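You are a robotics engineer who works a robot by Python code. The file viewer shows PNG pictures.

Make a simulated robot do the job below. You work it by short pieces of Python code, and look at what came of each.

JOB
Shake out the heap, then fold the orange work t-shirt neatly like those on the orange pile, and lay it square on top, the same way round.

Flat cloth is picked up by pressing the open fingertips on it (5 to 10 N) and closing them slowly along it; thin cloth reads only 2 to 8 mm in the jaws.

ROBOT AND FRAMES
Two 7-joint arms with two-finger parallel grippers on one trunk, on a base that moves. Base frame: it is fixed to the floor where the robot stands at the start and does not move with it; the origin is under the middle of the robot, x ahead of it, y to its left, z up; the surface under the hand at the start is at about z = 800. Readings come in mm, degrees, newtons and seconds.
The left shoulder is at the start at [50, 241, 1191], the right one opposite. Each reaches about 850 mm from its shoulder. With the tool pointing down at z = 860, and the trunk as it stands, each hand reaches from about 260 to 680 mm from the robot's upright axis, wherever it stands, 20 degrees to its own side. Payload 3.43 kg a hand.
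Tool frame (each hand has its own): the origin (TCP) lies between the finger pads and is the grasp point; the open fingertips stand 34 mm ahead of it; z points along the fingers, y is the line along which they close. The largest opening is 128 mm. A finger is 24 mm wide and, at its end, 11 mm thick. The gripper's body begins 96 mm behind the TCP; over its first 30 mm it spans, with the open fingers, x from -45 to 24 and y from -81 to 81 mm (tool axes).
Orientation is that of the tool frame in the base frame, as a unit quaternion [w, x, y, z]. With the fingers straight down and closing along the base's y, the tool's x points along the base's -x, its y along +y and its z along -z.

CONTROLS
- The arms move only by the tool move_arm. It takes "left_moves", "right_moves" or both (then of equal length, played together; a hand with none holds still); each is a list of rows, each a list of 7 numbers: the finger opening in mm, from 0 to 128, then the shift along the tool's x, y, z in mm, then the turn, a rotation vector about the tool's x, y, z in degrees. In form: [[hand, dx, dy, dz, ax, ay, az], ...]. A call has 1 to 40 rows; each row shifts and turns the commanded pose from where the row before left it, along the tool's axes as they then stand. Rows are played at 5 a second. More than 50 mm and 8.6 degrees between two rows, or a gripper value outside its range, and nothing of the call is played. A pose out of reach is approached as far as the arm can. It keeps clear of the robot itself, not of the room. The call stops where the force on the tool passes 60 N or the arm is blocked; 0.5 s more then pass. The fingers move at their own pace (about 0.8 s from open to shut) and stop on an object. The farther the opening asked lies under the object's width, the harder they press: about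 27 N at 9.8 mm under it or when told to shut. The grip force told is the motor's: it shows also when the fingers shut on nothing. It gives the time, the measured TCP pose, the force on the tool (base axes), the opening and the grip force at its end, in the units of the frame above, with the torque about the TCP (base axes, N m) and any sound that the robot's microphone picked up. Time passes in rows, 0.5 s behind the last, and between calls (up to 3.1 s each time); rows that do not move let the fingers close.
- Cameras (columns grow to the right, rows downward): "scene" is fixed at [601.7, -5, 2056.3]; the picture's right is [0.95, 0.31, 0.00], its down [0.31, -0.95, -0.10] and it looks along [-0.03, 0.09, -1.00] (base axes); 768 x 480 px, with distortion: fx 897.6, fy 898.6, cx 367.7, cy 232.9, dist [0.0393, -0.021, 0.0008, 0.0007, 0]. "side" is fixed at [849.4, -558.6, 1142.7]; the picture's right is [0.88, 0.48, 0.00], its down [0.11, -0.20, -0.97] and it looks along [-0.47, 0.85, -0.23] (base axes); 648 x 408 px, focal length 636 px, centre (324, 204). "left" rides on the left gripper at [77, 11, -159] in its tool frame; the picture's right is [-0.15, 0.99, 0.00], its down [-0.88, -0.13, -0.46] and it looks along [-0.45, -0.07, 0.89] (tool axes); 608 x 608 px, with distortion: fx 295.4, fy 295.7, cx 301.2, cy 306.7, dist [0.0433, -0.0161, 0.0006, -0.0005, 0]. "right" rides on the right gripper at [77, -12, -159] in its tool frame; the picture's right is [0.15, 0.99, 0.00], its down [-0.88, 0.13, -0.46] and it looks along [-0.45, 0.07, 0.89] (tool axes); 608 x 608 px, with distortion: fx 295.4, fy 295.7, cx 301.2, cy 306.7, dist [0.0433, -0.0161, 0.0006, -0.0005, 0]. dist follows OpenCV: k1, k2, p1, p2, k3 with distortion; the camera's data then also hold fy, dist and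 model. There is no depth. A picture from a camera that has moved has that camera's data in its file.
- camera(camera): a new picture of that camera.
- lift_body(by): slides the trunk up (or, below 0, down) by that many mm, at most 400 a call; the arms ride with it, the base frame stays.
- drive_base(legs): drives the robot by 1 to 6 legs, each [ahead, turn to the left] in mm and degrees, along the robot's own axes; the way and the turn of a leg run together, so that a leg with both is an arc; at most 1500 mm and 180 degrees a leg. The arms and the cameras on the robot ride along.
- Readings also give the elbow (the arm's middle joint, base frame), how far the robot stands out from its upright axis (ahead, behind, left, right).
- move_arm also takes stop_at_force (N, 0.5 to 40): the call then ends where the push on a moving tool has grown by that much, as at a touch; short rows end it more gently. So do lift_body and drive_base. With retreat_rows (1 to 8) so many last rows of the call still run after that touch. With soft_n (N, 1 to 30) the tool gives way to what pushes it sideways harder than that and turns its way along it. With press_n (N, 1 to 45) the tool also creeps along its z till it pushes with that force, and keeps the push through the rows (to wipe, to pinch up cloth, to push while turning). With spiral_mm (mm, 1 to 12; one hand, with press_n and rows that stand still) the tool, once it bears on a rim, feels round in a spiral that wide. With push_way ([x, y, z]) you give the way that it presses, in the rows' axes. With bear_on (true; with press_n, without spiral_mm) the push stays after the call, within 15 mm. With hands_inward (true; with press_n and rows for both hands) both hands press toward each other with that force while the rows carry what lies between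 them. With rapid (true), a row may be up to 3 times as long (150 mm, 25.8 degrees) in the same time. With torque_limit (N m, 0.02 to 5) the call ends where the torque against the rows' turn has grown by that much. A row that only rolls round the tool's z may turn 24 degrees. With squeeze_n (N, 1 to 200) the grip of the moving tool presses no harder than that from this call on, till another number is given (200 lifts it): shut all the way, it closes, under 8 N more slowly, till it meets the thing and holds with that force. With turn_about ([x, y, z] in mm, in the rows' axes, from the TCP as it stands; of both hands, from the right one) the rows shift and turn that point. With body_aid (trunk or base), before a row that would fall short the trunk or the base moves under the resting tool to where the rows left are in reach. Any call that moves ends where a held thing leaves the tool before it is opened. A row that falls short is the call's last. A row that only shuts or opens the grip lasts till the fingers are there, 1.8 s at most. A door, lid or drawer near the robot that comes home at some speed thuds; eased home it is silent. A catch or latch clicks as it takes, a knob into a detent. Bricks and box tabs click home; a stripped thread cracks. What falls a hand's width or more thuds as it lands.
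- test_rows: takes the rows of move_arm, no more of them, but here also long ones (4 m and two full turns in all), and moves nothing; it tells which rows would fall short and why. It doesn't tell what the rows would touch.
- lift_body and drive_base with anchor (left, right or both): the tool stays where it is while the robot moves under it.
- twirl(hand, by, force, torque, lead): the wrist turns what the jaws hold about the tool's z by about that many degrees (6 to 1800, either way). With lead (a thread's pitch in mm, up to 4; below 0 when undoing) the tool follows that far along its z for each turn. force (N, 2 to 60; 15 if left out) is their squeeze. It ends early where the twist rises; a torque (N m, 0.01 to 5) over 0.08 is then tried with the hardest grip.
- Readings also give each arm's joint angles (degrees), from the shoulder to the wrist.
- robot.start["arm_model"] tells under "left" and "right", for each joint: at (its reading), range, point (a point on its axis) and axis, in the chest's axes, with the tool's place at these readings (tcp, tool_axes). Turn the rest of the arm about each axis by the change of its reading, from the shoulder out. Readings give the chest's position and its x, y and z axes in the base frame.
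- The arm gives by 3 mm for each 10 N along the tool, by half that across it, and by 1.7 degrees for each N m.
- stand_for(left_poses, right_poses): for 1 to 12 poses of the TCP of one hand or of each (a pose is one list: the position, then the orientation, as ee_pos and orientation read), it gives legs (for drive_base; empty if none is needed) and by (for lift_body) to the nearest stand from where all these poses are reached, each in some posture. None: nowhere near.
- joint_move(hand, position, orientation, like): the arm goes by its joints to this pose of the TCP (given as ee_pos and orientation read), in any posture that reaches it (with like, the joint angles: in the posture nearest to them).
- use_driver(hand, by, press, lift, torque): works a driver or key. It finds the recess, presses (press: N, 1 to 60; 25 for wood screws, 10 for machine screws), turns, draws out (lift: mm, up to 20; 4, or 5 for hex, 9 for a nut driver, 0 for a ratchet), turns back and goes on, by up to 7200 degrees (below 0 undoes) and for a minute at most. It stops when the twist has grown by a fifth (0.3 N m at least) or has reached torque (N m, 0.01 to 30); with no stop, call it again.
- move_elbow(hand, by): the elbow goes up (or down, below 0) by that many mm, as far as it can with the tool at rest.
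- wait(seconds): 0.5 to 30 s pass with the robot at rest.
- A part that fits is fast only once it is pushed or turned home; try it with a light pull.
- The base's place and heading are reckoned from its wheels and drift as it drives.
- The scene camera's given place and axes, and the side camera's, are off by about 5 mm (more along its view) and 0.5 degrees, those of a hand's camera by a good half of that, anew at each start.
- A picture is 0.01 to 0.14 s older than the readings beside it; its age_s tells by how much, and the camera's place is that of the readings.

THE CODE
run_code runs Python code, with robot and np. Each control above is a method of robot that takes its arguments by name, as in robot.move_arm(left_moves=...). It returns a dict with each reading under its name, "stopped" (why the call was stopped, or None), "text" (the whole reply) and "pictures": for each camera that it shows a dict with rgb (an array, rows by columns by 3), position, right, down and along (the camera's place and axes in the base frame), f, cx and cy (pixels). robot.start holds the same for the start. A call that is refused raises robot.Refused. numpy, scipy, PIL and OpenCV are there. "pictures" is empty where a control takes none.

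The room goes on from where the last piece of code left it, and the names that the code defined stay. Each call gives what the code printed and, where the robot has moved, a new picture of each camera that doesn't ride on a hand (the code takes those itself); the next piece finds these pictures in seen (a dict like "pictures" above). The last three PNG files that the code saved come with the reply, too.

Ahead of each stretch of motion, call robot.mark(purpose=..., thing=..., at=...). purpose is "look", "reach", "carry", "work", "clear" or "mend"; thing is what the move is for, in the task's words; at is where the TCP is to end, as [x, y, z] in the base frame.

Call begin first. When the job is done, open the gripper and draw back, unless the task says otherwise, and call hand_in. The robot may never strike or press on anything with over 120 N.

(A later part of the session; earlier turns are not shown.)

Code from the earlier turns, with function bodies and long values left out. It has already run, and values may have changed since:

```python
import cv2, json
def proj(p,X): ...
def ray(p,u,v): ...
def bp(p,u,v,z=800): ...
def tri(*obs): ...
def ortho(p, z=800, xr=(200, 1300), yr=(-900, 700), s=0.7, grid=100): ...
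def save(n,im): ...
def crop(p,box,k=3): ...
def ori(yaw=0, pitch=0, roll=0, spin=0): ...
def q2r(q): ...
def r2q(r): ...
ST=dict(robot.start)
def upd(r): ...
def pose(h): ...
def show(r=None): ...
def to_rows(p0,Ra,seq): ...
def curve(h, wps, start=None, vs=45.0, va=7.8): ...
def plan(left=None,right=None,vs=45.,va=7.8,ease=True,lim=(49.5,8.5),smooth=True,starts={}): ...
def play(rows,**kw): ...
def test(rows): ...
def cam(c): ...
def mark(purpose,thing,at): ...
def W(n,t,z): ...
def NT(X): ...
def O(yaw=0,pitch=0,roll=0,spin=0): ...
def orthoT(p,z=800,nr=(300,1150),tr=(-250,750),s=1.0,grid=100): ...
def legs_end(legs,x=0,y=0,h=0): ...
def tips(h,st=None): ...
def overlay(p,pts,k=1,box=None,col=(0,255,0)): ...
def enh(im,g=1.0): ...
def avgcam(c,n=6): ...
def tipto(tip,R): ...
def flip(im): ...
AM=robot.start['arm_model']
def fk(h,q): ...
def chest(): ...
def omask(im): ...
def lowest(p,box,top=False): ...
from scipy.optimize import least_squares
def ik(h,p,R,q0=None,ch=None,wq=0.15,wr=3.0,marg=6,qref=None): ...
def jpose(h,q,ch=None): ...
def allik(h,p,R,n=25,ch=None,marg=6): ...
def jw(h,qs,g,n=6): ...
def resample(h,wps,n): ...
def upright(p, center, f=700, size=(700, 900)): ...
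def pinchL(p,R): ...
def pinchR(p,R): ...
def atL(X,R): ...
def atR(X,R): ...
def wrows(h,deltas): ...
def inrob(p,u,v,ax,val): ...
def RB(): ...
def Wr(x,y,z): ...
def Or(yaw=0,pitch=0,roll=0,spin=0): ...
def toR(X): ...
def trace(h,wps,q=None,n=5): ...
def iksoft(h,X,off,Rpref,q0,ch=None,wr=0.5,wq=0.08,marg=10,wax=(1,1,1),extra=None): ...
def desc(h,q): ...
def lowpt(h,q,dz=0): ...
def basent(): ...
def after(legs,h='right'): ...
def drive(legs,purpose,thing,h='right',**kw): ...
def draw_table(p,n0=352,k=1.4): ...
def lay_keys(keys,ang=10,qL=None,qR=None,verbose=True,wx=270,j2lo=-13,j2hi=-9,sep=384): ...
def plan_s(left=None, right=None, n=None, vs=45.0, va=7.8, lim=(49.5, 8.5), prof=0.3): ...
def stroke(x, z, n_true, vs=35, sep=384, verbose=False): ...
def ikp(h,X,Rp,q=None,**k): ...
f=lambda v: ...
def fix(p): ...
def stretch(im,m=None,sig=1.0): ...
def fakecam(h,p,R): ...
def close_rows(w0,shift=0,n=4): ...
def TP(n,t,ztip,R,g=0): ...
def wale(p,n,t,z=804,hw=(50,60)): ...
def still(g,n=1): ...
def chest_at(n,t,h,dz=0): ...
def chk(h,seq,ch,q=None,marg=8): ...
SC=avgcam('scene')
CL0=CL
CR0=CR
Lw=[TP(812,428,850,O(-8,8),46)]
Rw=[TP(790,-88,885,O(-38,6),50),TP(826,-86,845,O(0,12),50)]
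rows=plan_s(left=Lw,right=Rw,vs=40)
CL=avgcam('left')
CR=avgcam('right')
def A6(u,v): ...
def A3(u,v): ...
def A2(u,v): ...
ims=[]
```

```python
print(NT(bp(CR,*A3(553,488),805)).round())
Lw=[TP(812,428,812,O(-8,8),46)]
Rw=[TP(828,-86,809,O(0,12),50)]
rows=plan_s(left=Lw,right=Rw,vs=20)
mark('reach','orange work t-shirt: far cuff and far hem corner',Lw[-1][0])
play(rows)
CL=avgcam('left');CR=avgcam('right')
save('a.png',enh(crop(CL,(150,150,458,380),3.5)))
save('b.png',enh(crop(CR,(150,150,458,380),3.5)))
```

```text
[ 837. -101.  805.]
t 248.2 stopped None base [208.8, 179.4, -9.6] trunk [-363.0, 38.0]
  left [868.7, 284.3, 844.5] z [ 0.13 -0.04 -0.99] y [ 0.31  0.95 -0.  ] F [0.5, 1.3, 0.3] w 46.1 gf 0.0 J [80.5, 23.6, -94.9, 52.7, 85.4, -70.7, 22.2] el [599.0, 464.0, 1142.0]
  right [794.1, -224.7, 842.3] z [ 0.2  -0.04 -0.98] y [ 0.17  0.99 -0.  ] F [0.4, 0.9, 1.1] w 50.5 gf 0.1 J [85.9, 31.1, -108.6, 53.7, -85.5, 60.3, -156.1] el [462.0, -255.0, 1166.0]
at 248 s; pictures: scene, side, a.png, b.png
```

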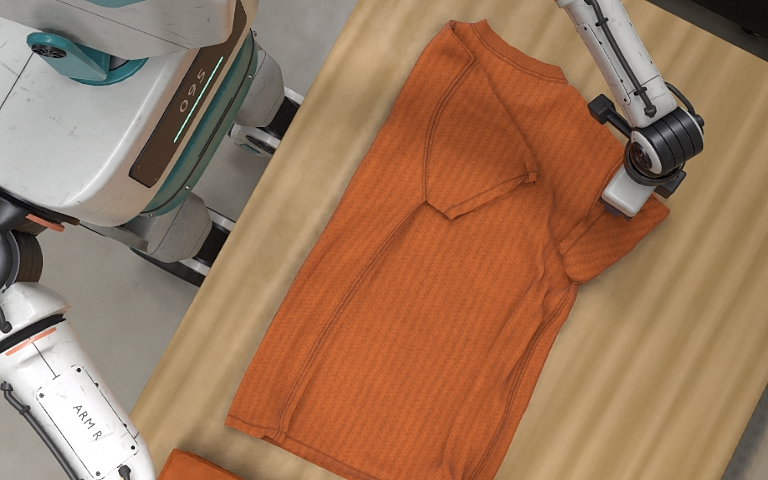

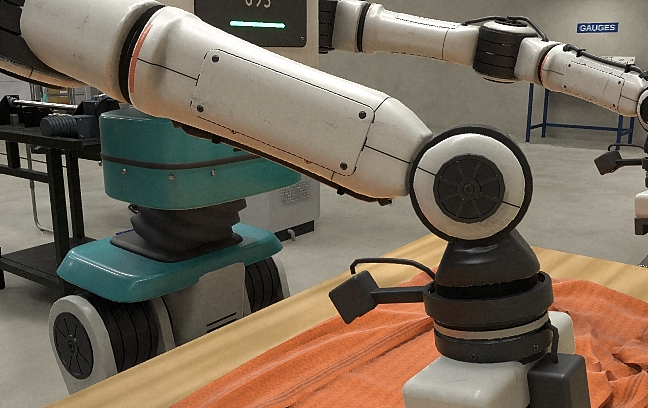

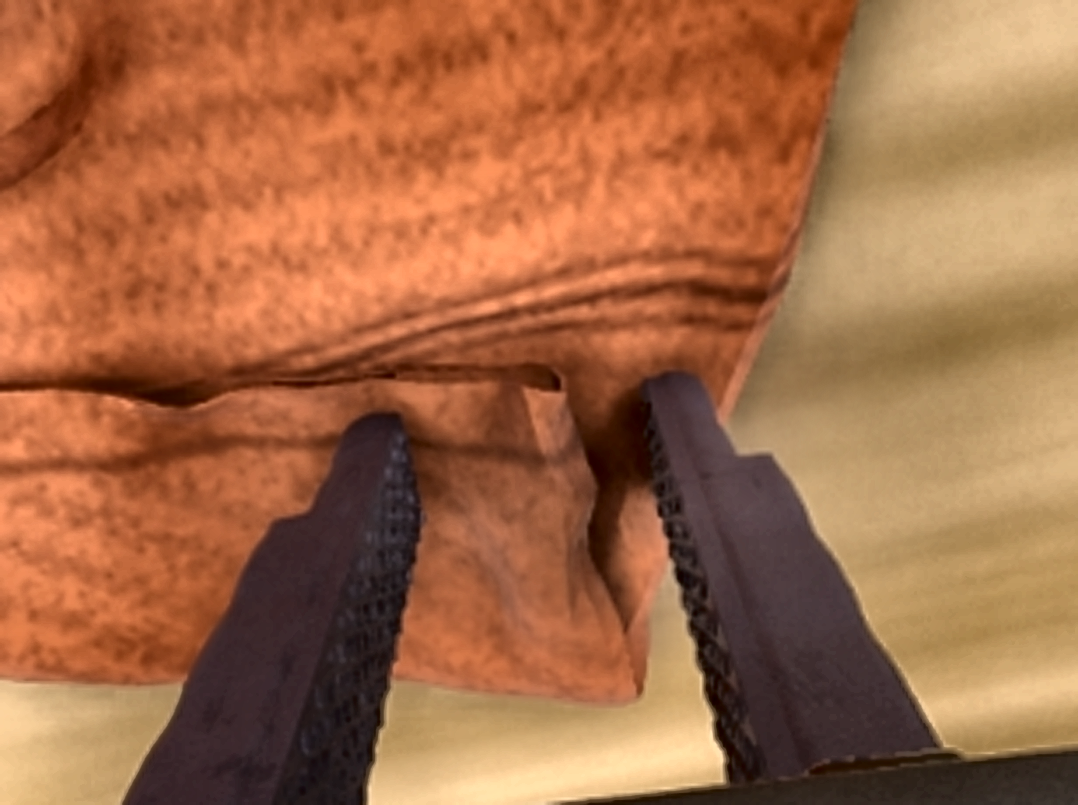

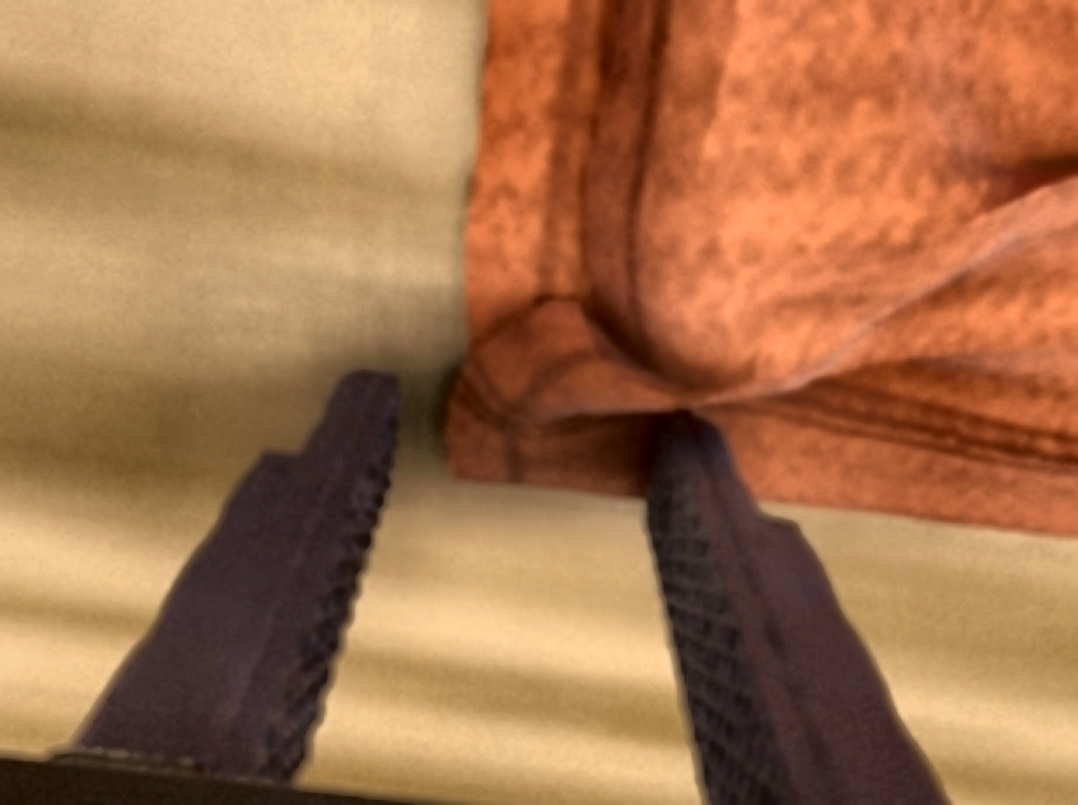

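```python
mark('reach','orange work t-shirt: pinch far cuff and far hem corner',pose('left')[0])
play({'left_moves':close_rows(46,-17),'right_moves':close_rows(50,0)},press_n=5,squeeze_n=30)
CL=avgcam('left');CR=avgcam('right')
save('a.png',enh(crop(CL,(150,150,458,380),3.5)))
save('b.png',enh(crop(CR,(150,150,458,380),3.5)))
for h in('left','right'):print(NT(tips(h).mean(0)).round(1))
```

```text
t 254.5 stopped None base [208.8, 179.4, -9.6] trunk [-363.0, 38.0]
  left [865.1, 266.9, 838.7] z [ 0.13 -0.05 -0.99] y [ 0.31  0.95 -0.  ] F [0.7, -0.8, 5.3] w 3.4 gf 26.6 J [79.7, 21.6, -94.5, 52.0, 84.5, -70.2, 23.6] el [600.0, 454.0, 1137.0]
  right [794.8, -225.2, 839.1] z [ 0.21 -0.04 -0.98] y [ 0.17  0.99 -0.  ] F [-0.4, 0.5, 4.7] w 2.5 gf 11.2 J [85.4, 30.8, -108.5, 53.0, -85.5, 59.8, -156.4] el [463.0, -254.0, 1163.0]
[811.2 410.6 805. ]
[828.9 -85.5 805.9]
at 255 s; pictures: scene, side, a.png, b.png
```

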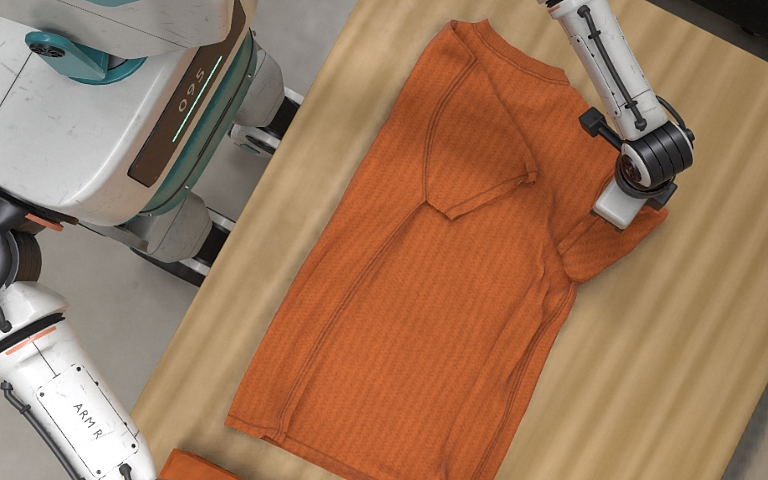

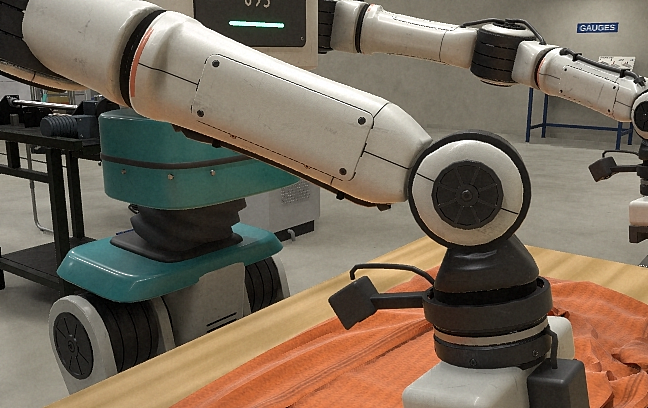

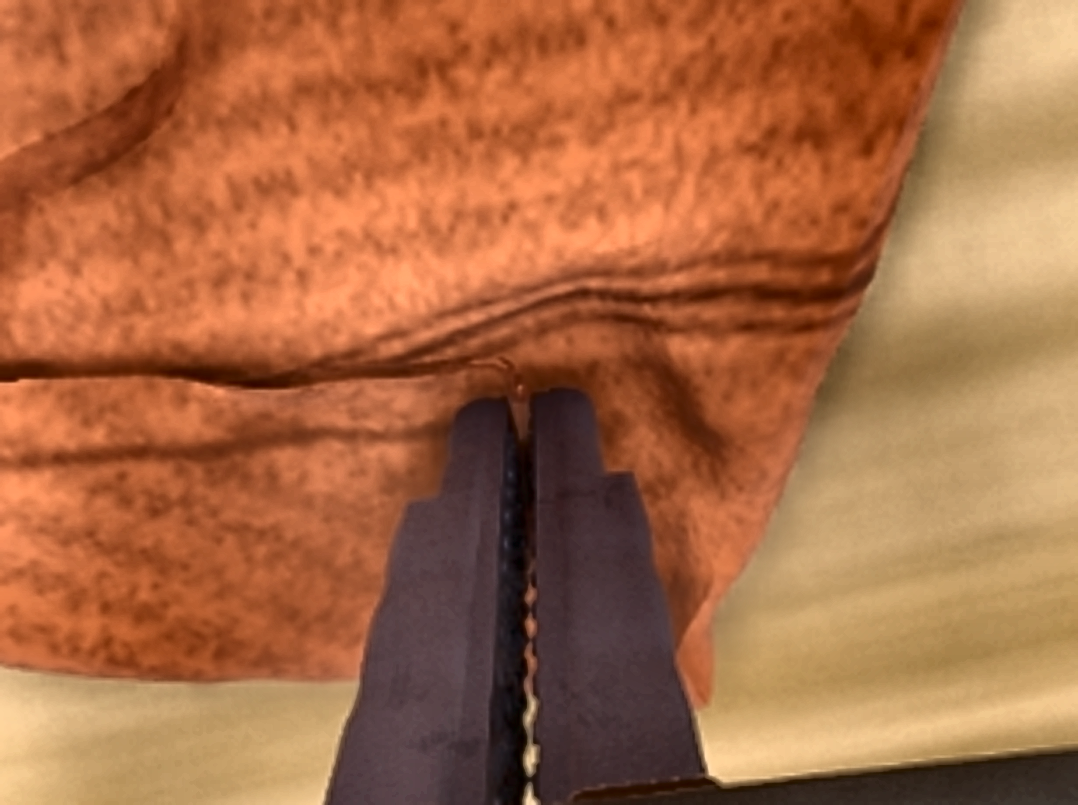

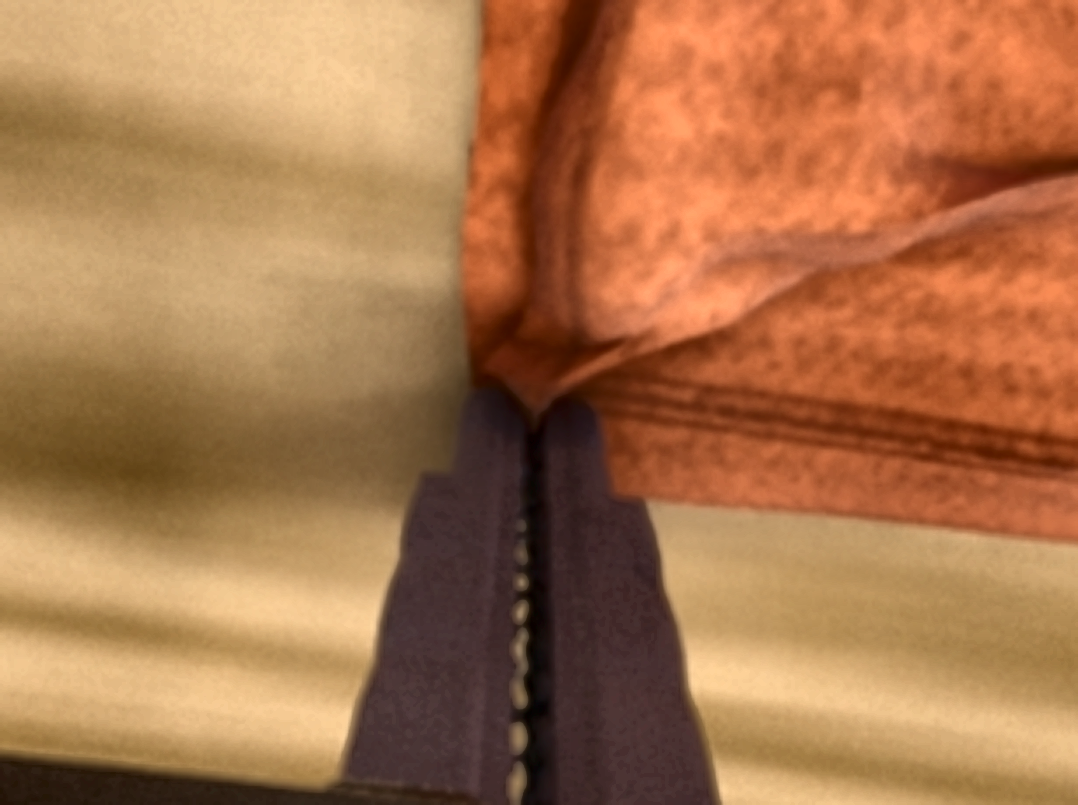

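```python
Lw=[TP(802,404,868,O(-8,8)),TP(772,393,938,O(-6,8)),TP(728,387,958,O(-4,8)),TP(660,383,892,O(0,10))]
Rw=[TP(826,-88,818,O(0,13)),TP(802,-92,850,O(0,18)),TP(757,-92,876,O(0,25)),TP(712,-92,850,O(0,33))]
rows=plan_s(left=Lw,right=Rw,vs=30);test(rows)
mark('work','orange work t-shirt: fold the far side in',Lw[-1][0])
play(rows)
SC=avgcam('scene');SD=avgcam('side');CL=avgcam('left');CR=avgcam('right')
save('a.png',enh(orthoT(fix(SC),z=810,nr=(350,950),tr=(-200,620),s=1.4)))
save('b.png',crop(SD,(150,100,648,408),2.4))
save('c.png',np.hstack([enh(crop(CL,(0,0,608,450),1.2)),enh(crop(CR,(0,0,608,450),1.2))]))
```

```text
14 rows: every row is in reach
t 257.7 stopped None base [208.8, 179.4, -9.6] trunk [-363.0, 38.0]
  left [710.7, 266.3, 922.9] z [ 0.17 -0.03 -0.99] y [ 0.18  0.98 -0.  ] F [0.2, -0.9, -1.2] w 3.2 gf 26.2 J [88.9, 41.6, -95.2, 106.0, 78.7, -80.3, 65.2] el [571.0, 555.0, 1185.0]
  right [667.7, -210.2, 877.1] z [ 0.53 -0.09 -0.84] y [0.17 0.98 0.01] F [0.5, 0.1, 1.3] w 2.4 gf 11.5 J [92.4, 63.9, -115.5, 113.8, -131.5, 51.2, -111.2] el [322.0, -359.0, 1190.0]
at 258 s; pictures: scene, side, a.png, b.png, c.png
```

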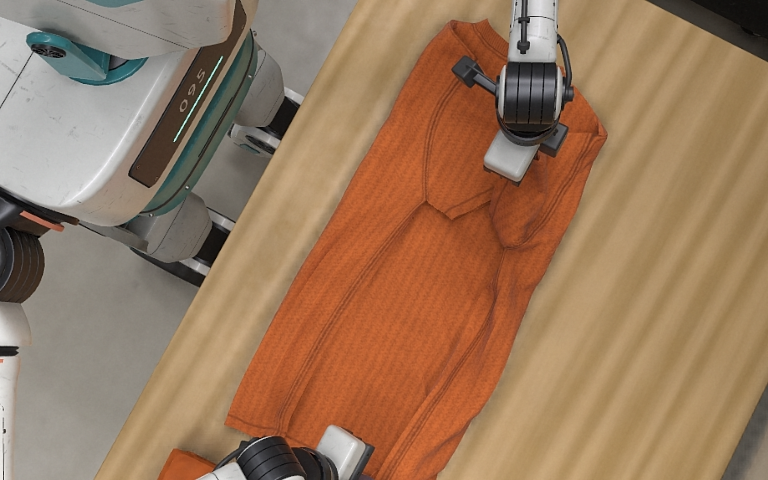

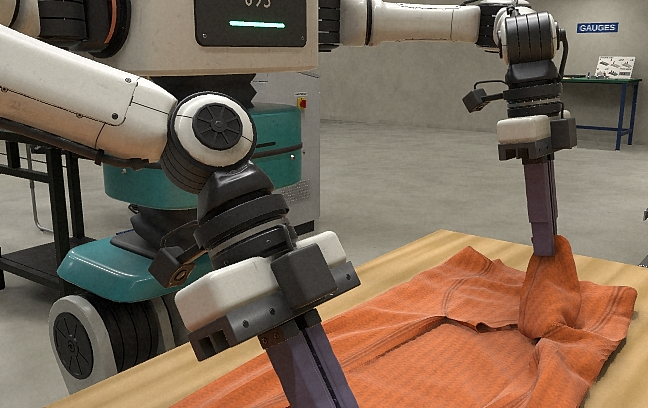

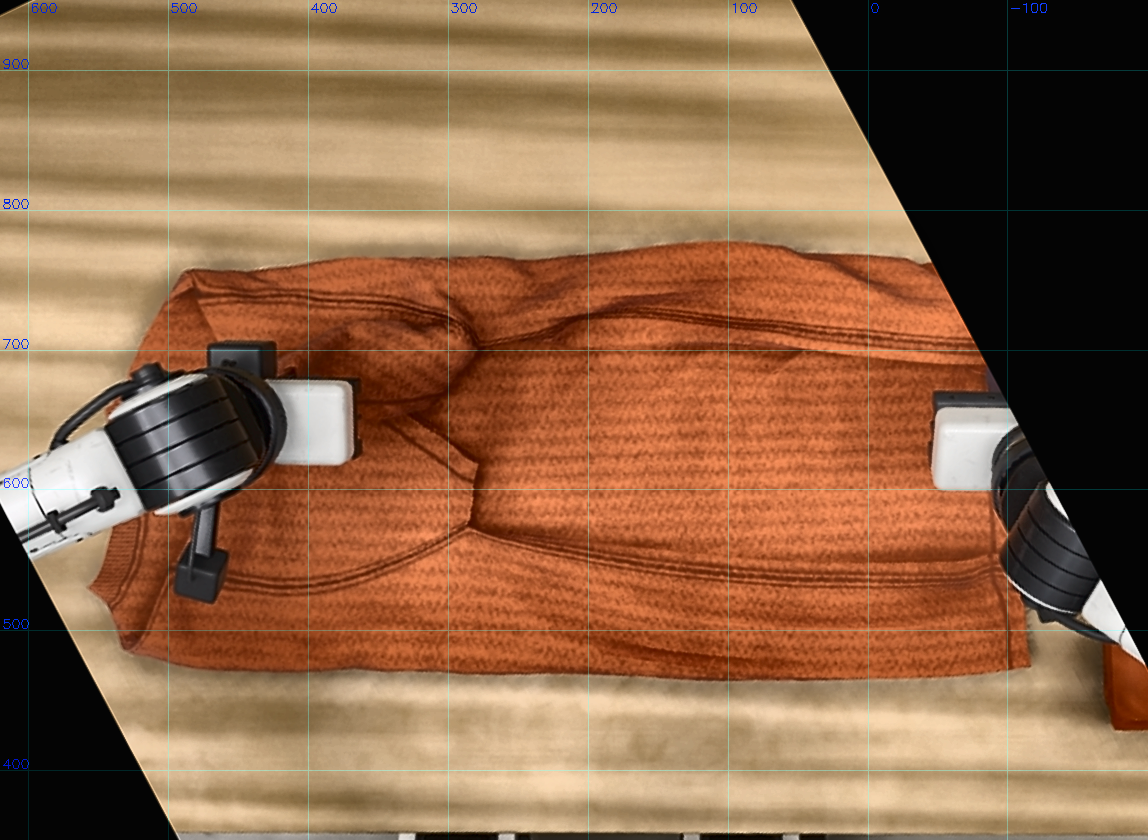

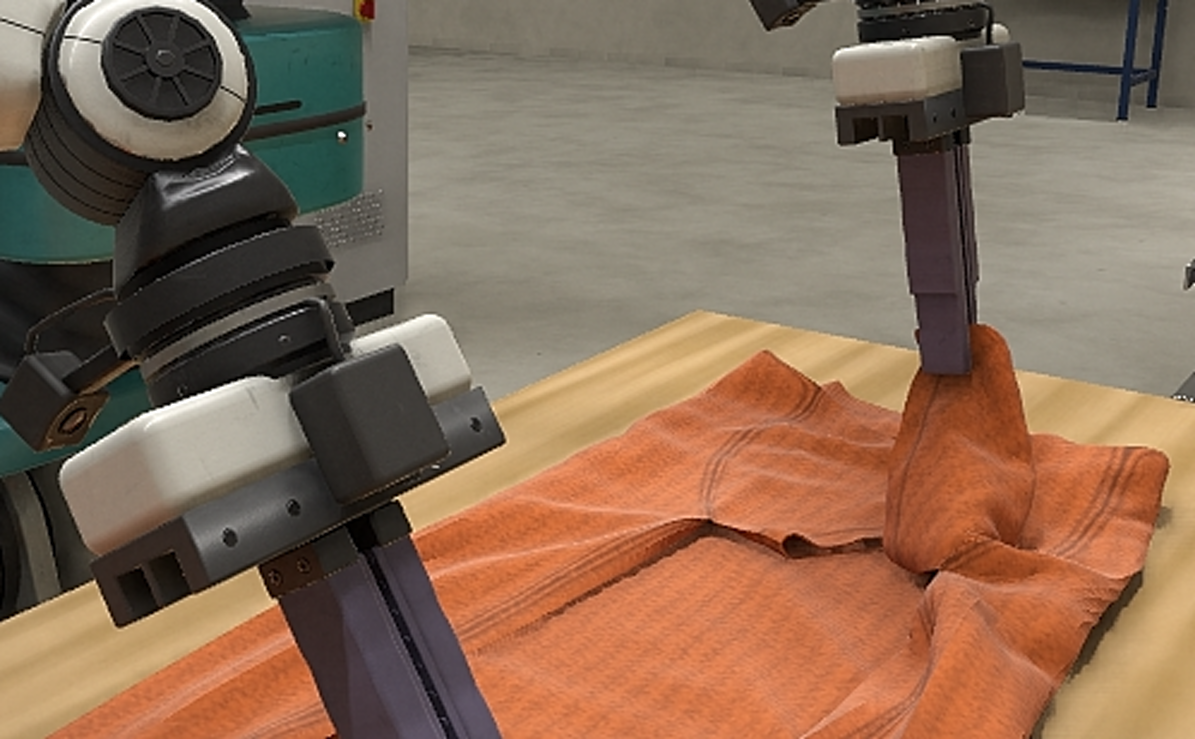

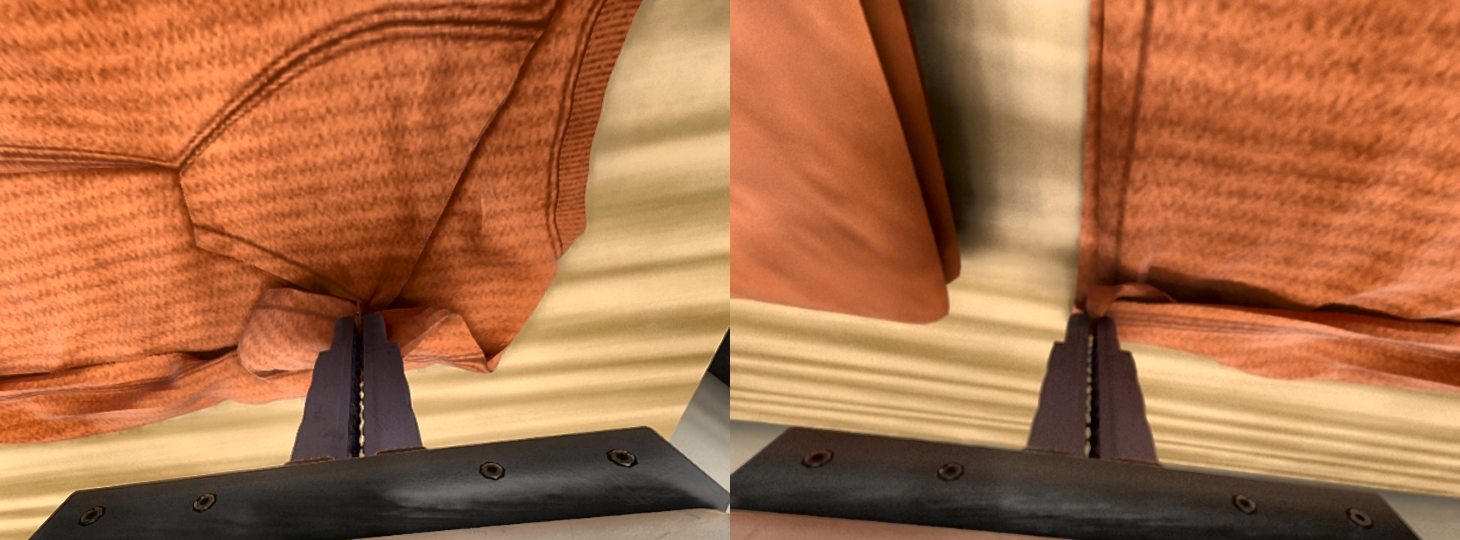

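```python
Lw=[TP(610,388,865,O(0,12)),TP(562,393,826,O(0,14))]
Rw=[TP(682,-95,838,O(0,33)),TP(658,-97,824,O(0,33))]
rows=plan_s(left=Lw,right=Rw,vs=25);test(rows)
mark('work','orange work t-shirt: fold the far side in',Lw[-1][0])
play(rows)
SC=avgcam('scene');SD=avgcam('side');CL=avgcam('left');CR=avgcam('right')
save('a.png',enh(orthoT(fix(SC),z=810,nr=(350,950),tr=(-200,620),s=1.4)))
save('b.png',crop(SD,(150,100,648,408),2.4))
save('c.png',np.hstack([enh(crop(CL,(0,0,608,450),1.2)),enh(crop(CR,(0,0,608,450),1.2))]))
```

```text
7 rows: every row is in reach
t 259.5 stopped None base [208.8, 179.4, -9.6] trunk [-363.0, 38.0]
  left [612.6, 291.0, 859.2] z [ 0.23 -0.04 -0.97] y [0.17 0.99 0.  ] F [0.2, -0.8, -0.6] w 3.2 gf 26.3 J [81.4, 49.5, -103.3, 128.7, 59.0, -76.8, 84.6] el [545.0, 593.0, 1155.0]
  right [613.7, -204.8, 851.7] z [ 0.54 -0.09 -0.84] y [0.17 0.99 0.  ] F [1.0, 0.9, 0.4] w 2.4 gf 11.7 J [89.1, 69.8, -119.1, 122.8, -143.0, 51.9, -103.8] el [290.0, -369.0, 1180.0]
at 260 s; pictures: scene, side, a.png, b.png, c.png
```

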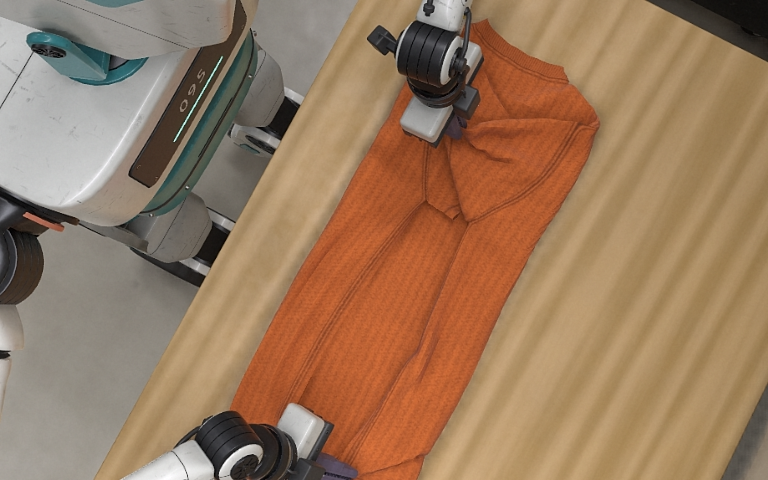

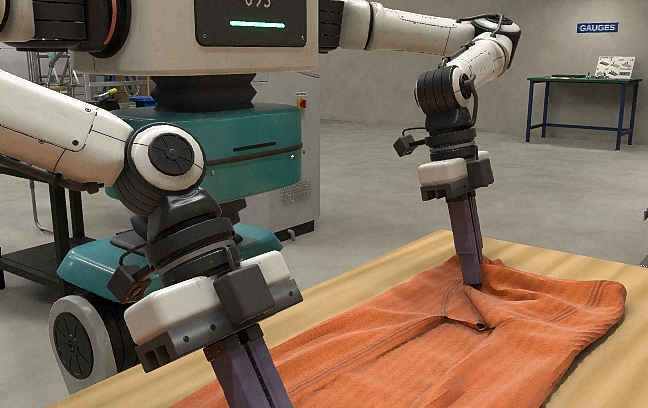

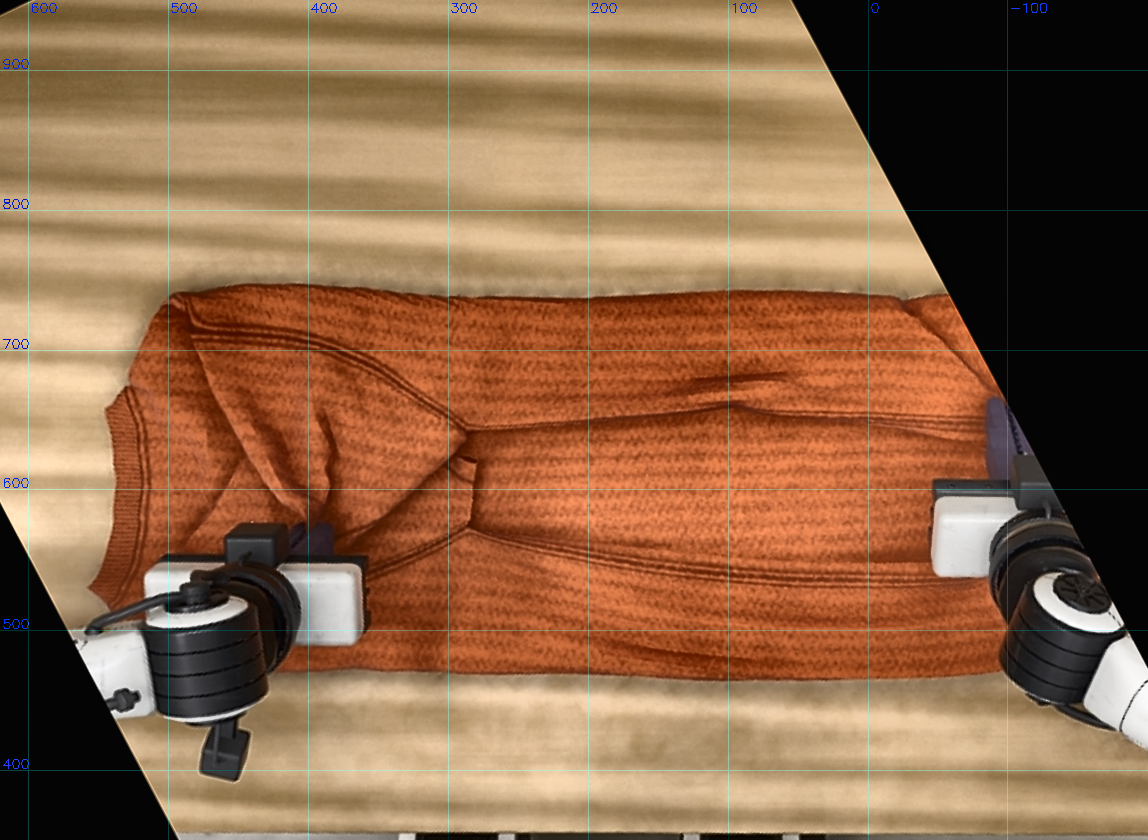

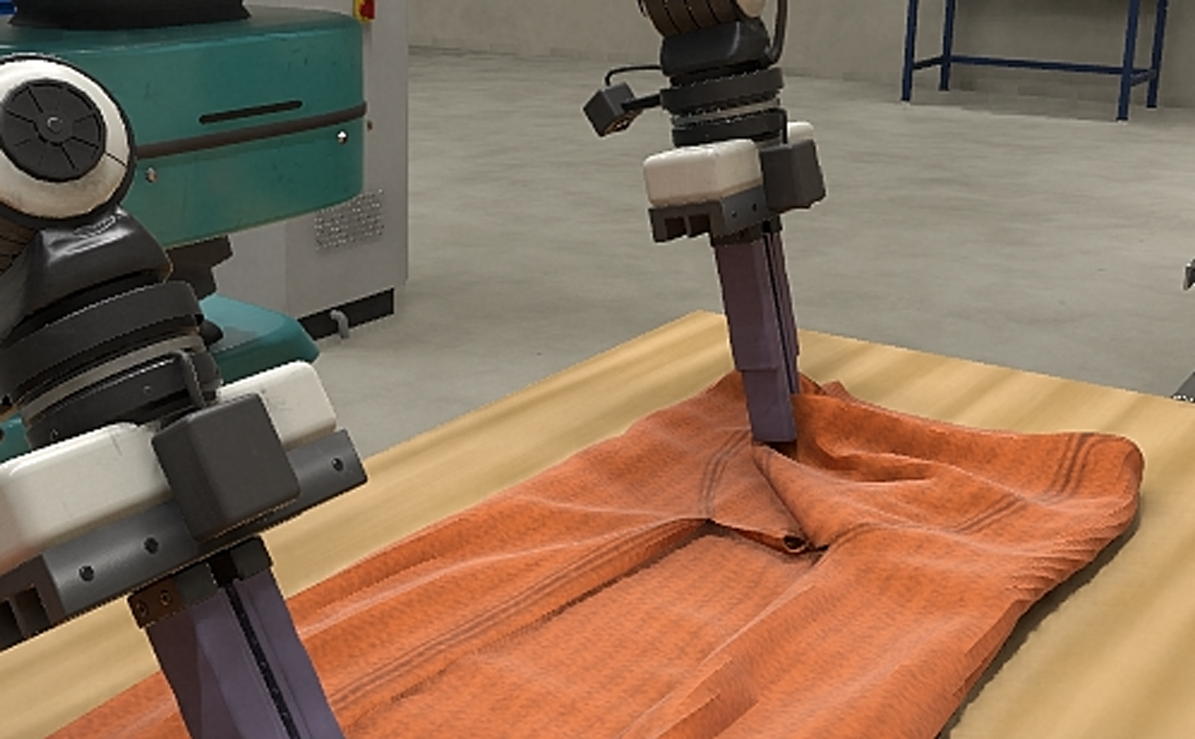

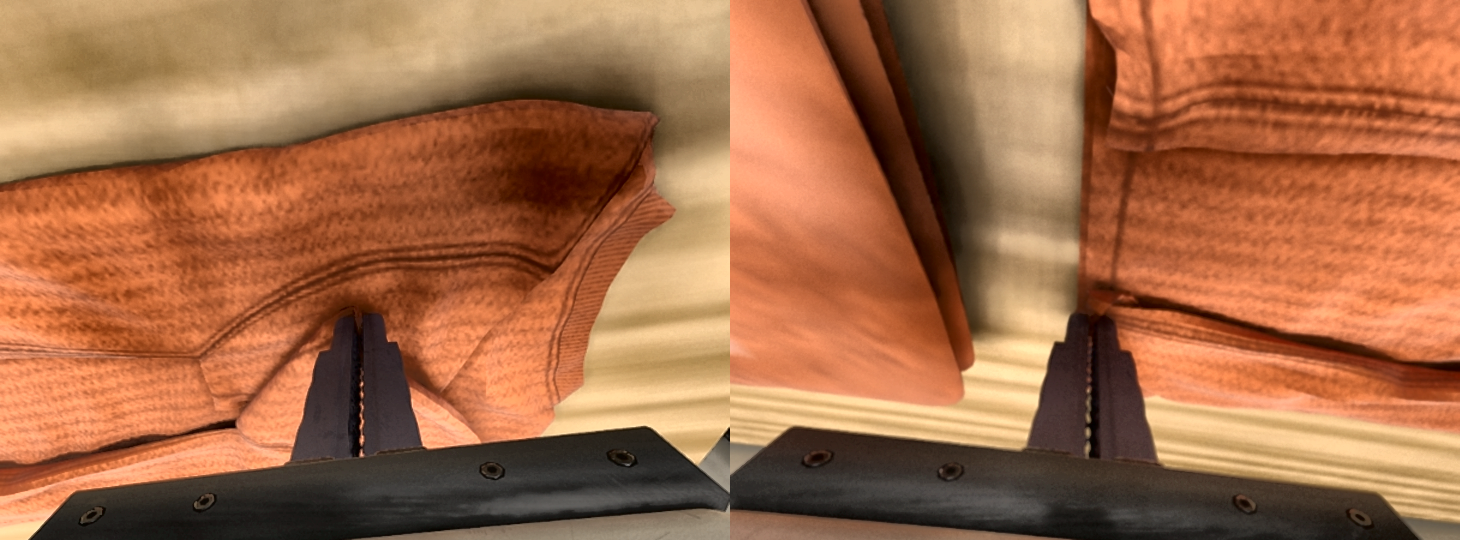

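```python
Lw=[TP(556,393,832,O(0,14),26),TP(565,405,880,O(0,12),40),TP(660,460,940,O(0,5),50)]
Rw=[TP(632,-97,822,O(0,30),24),TP(610,-92,845,O(0,22),40),TP(610,-50,950,O(0,0),50)]
r=plan_s(left=Lw,right=Rw,vs=32)
rows={'left_moves':still(26,3)+r['left_moves'],'right_moves':still(24,3)+r['right_moves']}
test(rows)
mark('clear','orange work t-shirt: far side folded',Lw[-1][0])
play(rows)
SC=avgcam('scene');SD=avgcam('side');CL=avgcam('left');CR=avgcam('right')
save('a.png',enh(orthoT(fix(SC),z=810,nr=(350,950),tr=(-200,620),s=1.4)))
save('b.png',enh(orthoT(CR,z=808,nr=(400,850),tr=(-330,250),s=2,grid=50)))
save('c.png',enh(orthoT(CL,z=815,nr=(400,850),tr=(200,650),s=2,grid=50)))
```

```text
13 rows: every row is in reach
t 263.1 stopped None base [208.8, 179.4, -9.6] trunk [-363.0, 38.0]
  left [726.0, 340.8, 974.3] z [ 0.09 -0.02 -1.  ] y [ 0.17  0.99 -0.01] F [-0.4, -0.5, -0.8] w 50.3 gf 0.1 J [94.6, 51.2, -92.7, 102.8, 89.0, -86.6, 51.5] el [541.9, 599.0, 1207.0]
  right [592.0, -153.8, 983.9] z [ 0.01  0.   -1.  ] y [0.17 0.99 0.  ] F [1.2, 1.9, -1.5] w 49.8 gf 0.1 J [108.6, 55.6, -107.8, 109.4, -81.2, 84.2, -128.2] el [356.0, -339.0, 1246.0]
at 263 s; pictures: scene, side, a.png, b.png, c.png
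```

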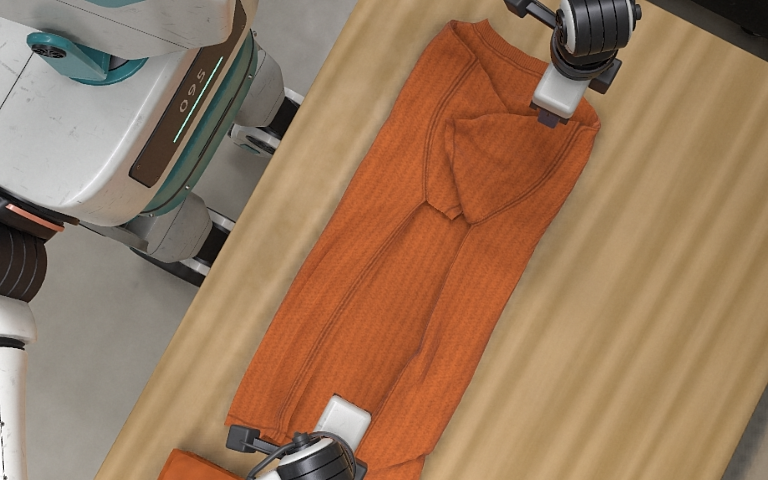

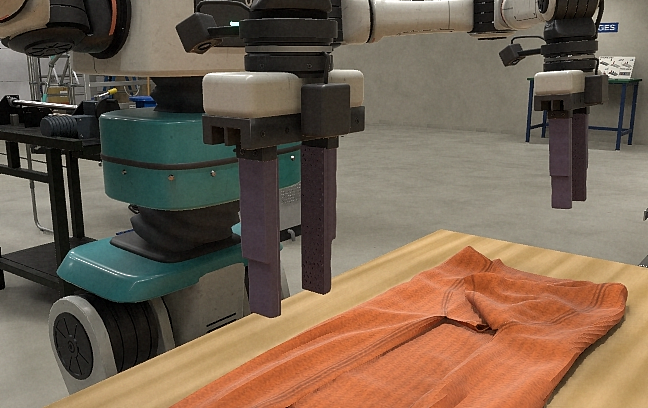

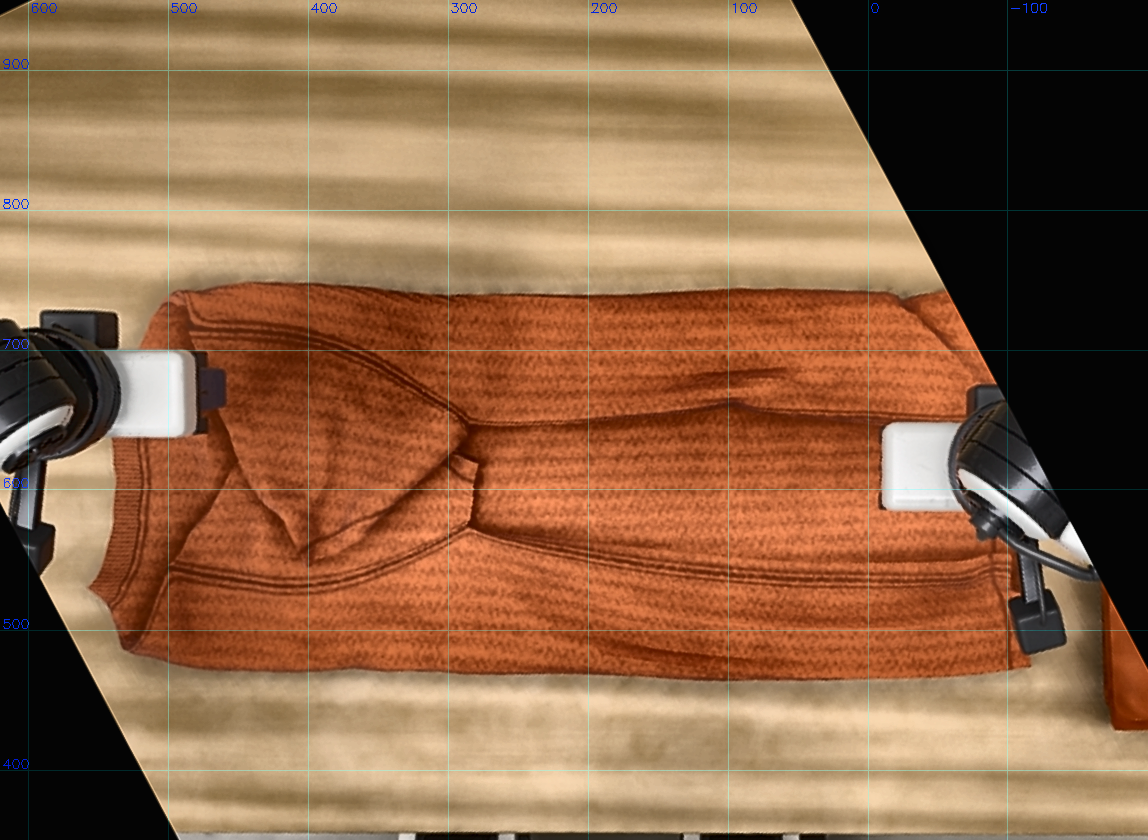

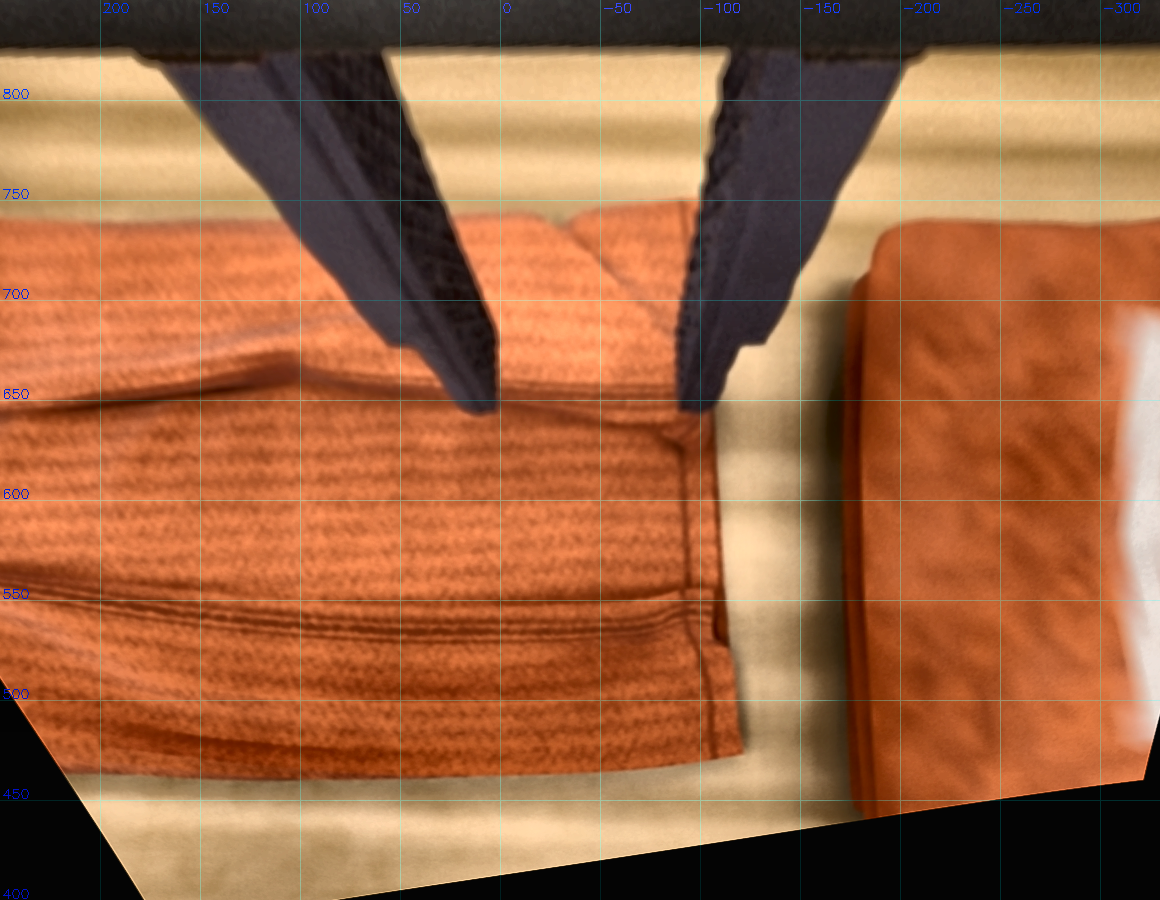

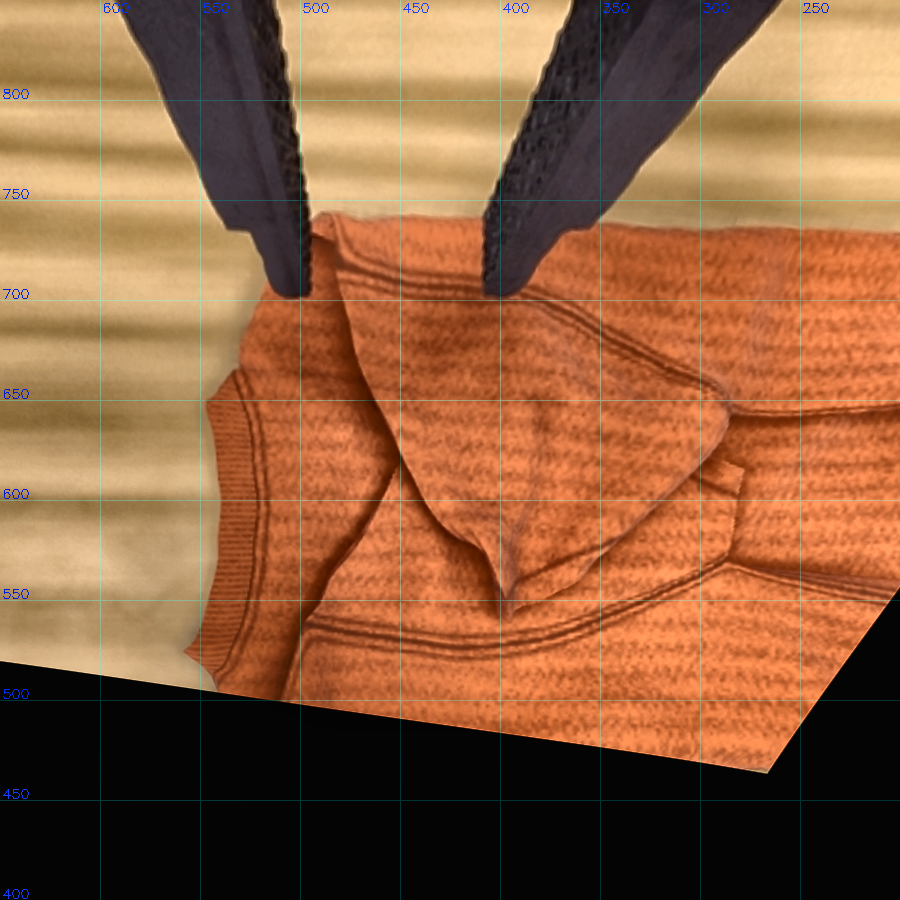

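```python
def ik2(h,p,R,q0,ch=None,j2=-13,marg=4,wr=3.0):
    c,A=ch or chest();pc=A.T@(np.asarray(p,float)-c);Rc=A.T@R.as_matrix()
    rg=np.array(AM[h]['range']);lo,hi_=rg[:,0]+marg,rg[:,1]-marg;lo[1]=j2;lo[3]=12
    q0=np.clip(np.array(q0,float),lo+.01,hi_-.01)
    def f(q):
        pp,RR,_,_=fk(h,q);return np.r_[pp-pc,wr*np.degrees(cv2.Rodrigues(RR@Rc.T)[0].ravel()),0.01*(q-q0)]
    def J(q):
        pp,RR,pts,ax=fk(h,q);M=np.zeros((13,7));M[:3]=np.radians(1)*np.cross(ax,pp-pts).T;M[3:6]=wr*ax.T;M[6:]=0.01*np.eye(7);return M
    s=least_squares(f,q0,J,bounds=(lo,hi_),max_nfev=80);e=f(s.x);return s.x,np.linalg.norm(e[:6])
for ahead in (310,400,480,550,620):
    out=[]
    for lean in (0,10,20,30,40):
        q=np.array([100,40,-100,90,-85,75,-110.]);best=None
        for lat in range(-100,520,10):
            R=Or(0,0,lean);q,e=ik2('right',tipto(Wr(ahead,lat,805),R),R,q)
            if e<2: best=lat
            elif best is not None: break
        out.append(best)
    print(ahead,out)
def trow(h,p,R,g=50):
    p0,R0_=pose(h);return [[g,*R0_.inv().apply(p-p0),*np.degrees((R0_.inv()*R).as_rotvec())]]
for lean in (0,15,25,35):
    p,R,_=TP(488,515,810,O(0,0,lean));print(lean,robot.test_rows(right_moves=trow('right',p,R))['text'])
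print({k:v for k,v in ST.items() if 'stand' in k or 'out' in k})
```

```text
310 [150, 190, 240, 280, 320]
400 [140, 190, 230, 270, 300]
480 [110, 160, 200, 240, 270]
550 [60, 100, 150, 180, 210]
620 [-50, 0, 30, 60, None]
0 right hand would fall short: row 1 (row 1: the arm would meet the robot's body; short by 147.0 mm and 0.0 degrees; no clear posture reaches the last pose from here; with body_aid the robot looks for a place from which the rows are in reach)
15 right hand would fall short: row 1 (row 1: the arm would meet the robot's body; short by 82.0 mm and 2.0 degrees; no clear posture reaches the last pose from here; it does with the tool turned by [30.0, -5.0, 0.0] degrees about the base axes; with body_aid the robot looks for a place from which the rows are in reach)
25 right hand would fall short: row 1 (row 1: the arm would meet the robot's body; short by 35.0 mm and 1.0 degrees; no clear posture reaches the last pose from here; it does with the tool turned by [12.0, 8.0, 4.0] degrees about the base axes; with body_aid the robot looks for a place from which the rows are in reach)
35 every row is in reach
{'stands out': [520.0, 280.0, 530.0, 560.0], "right joints allow a turn about the tool's z of": [300.0, -40.0], "left joints allow a turn about the tool's z of": [220.0, -120.0]}
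at 263 s; pictures: scene, side
```

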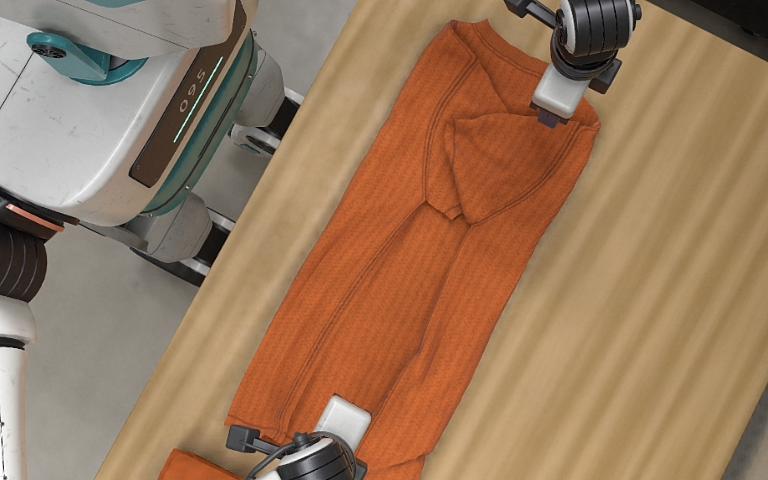

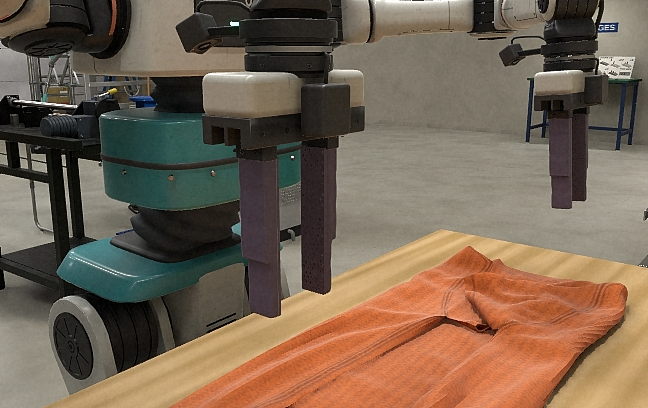

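```python
im=crop(SD,(20,90,330,400),3.5).copy()
def dr(pts,col):
    uv=(proj(SD,np.array(pts))-[20,90]+.5)*3.5
    cv2.polylines(im,[uv.astype(np.int32)],True,col,1)
dr([Wr(x,y,800) for x,y in((100,-200),(100,200),(-100,200),(-100,-200))],(255,0,0))
dr([Wr(x,y,950) for x,y in((150,-150),(150,150),(-150,150),(-150,-150))],(255,255,0))
dr([Wr(100*np.cos(a),-200,680+100*np.sin(a)) for a in np.linspace(0,6.28,30)],(0,255,0))
dr([W(352,t,800) for t in (-100,690)],(0,0,255))
save('a.png',im)
im2=crop(SC,(0,0,330,330),3).copy()
def dr2(pts,col):
    uv=(proj(fix(SC),np.array(pts))+.5)*3
    cv2.polylines(im2,[uv.astype(np.int32)],True,col,1)
dr2([Wr(x,y,800) for x,y in((100,-200),(100,200),(-100,200),(-100,-200))],(255,0,0))
dr2([Wr(x,y,950) for x,y in((150,-150),(150,150),(-150,150),(-150,-150))],(255,255,0))
dr2([Wr(x,y,680) for x,y in((100,-200),(100,200),(-100,200),(-100,-200))],(0,255,0))
save('b.png',im2)
```

```text
at 263 s; pictures: a.png, b.png
```

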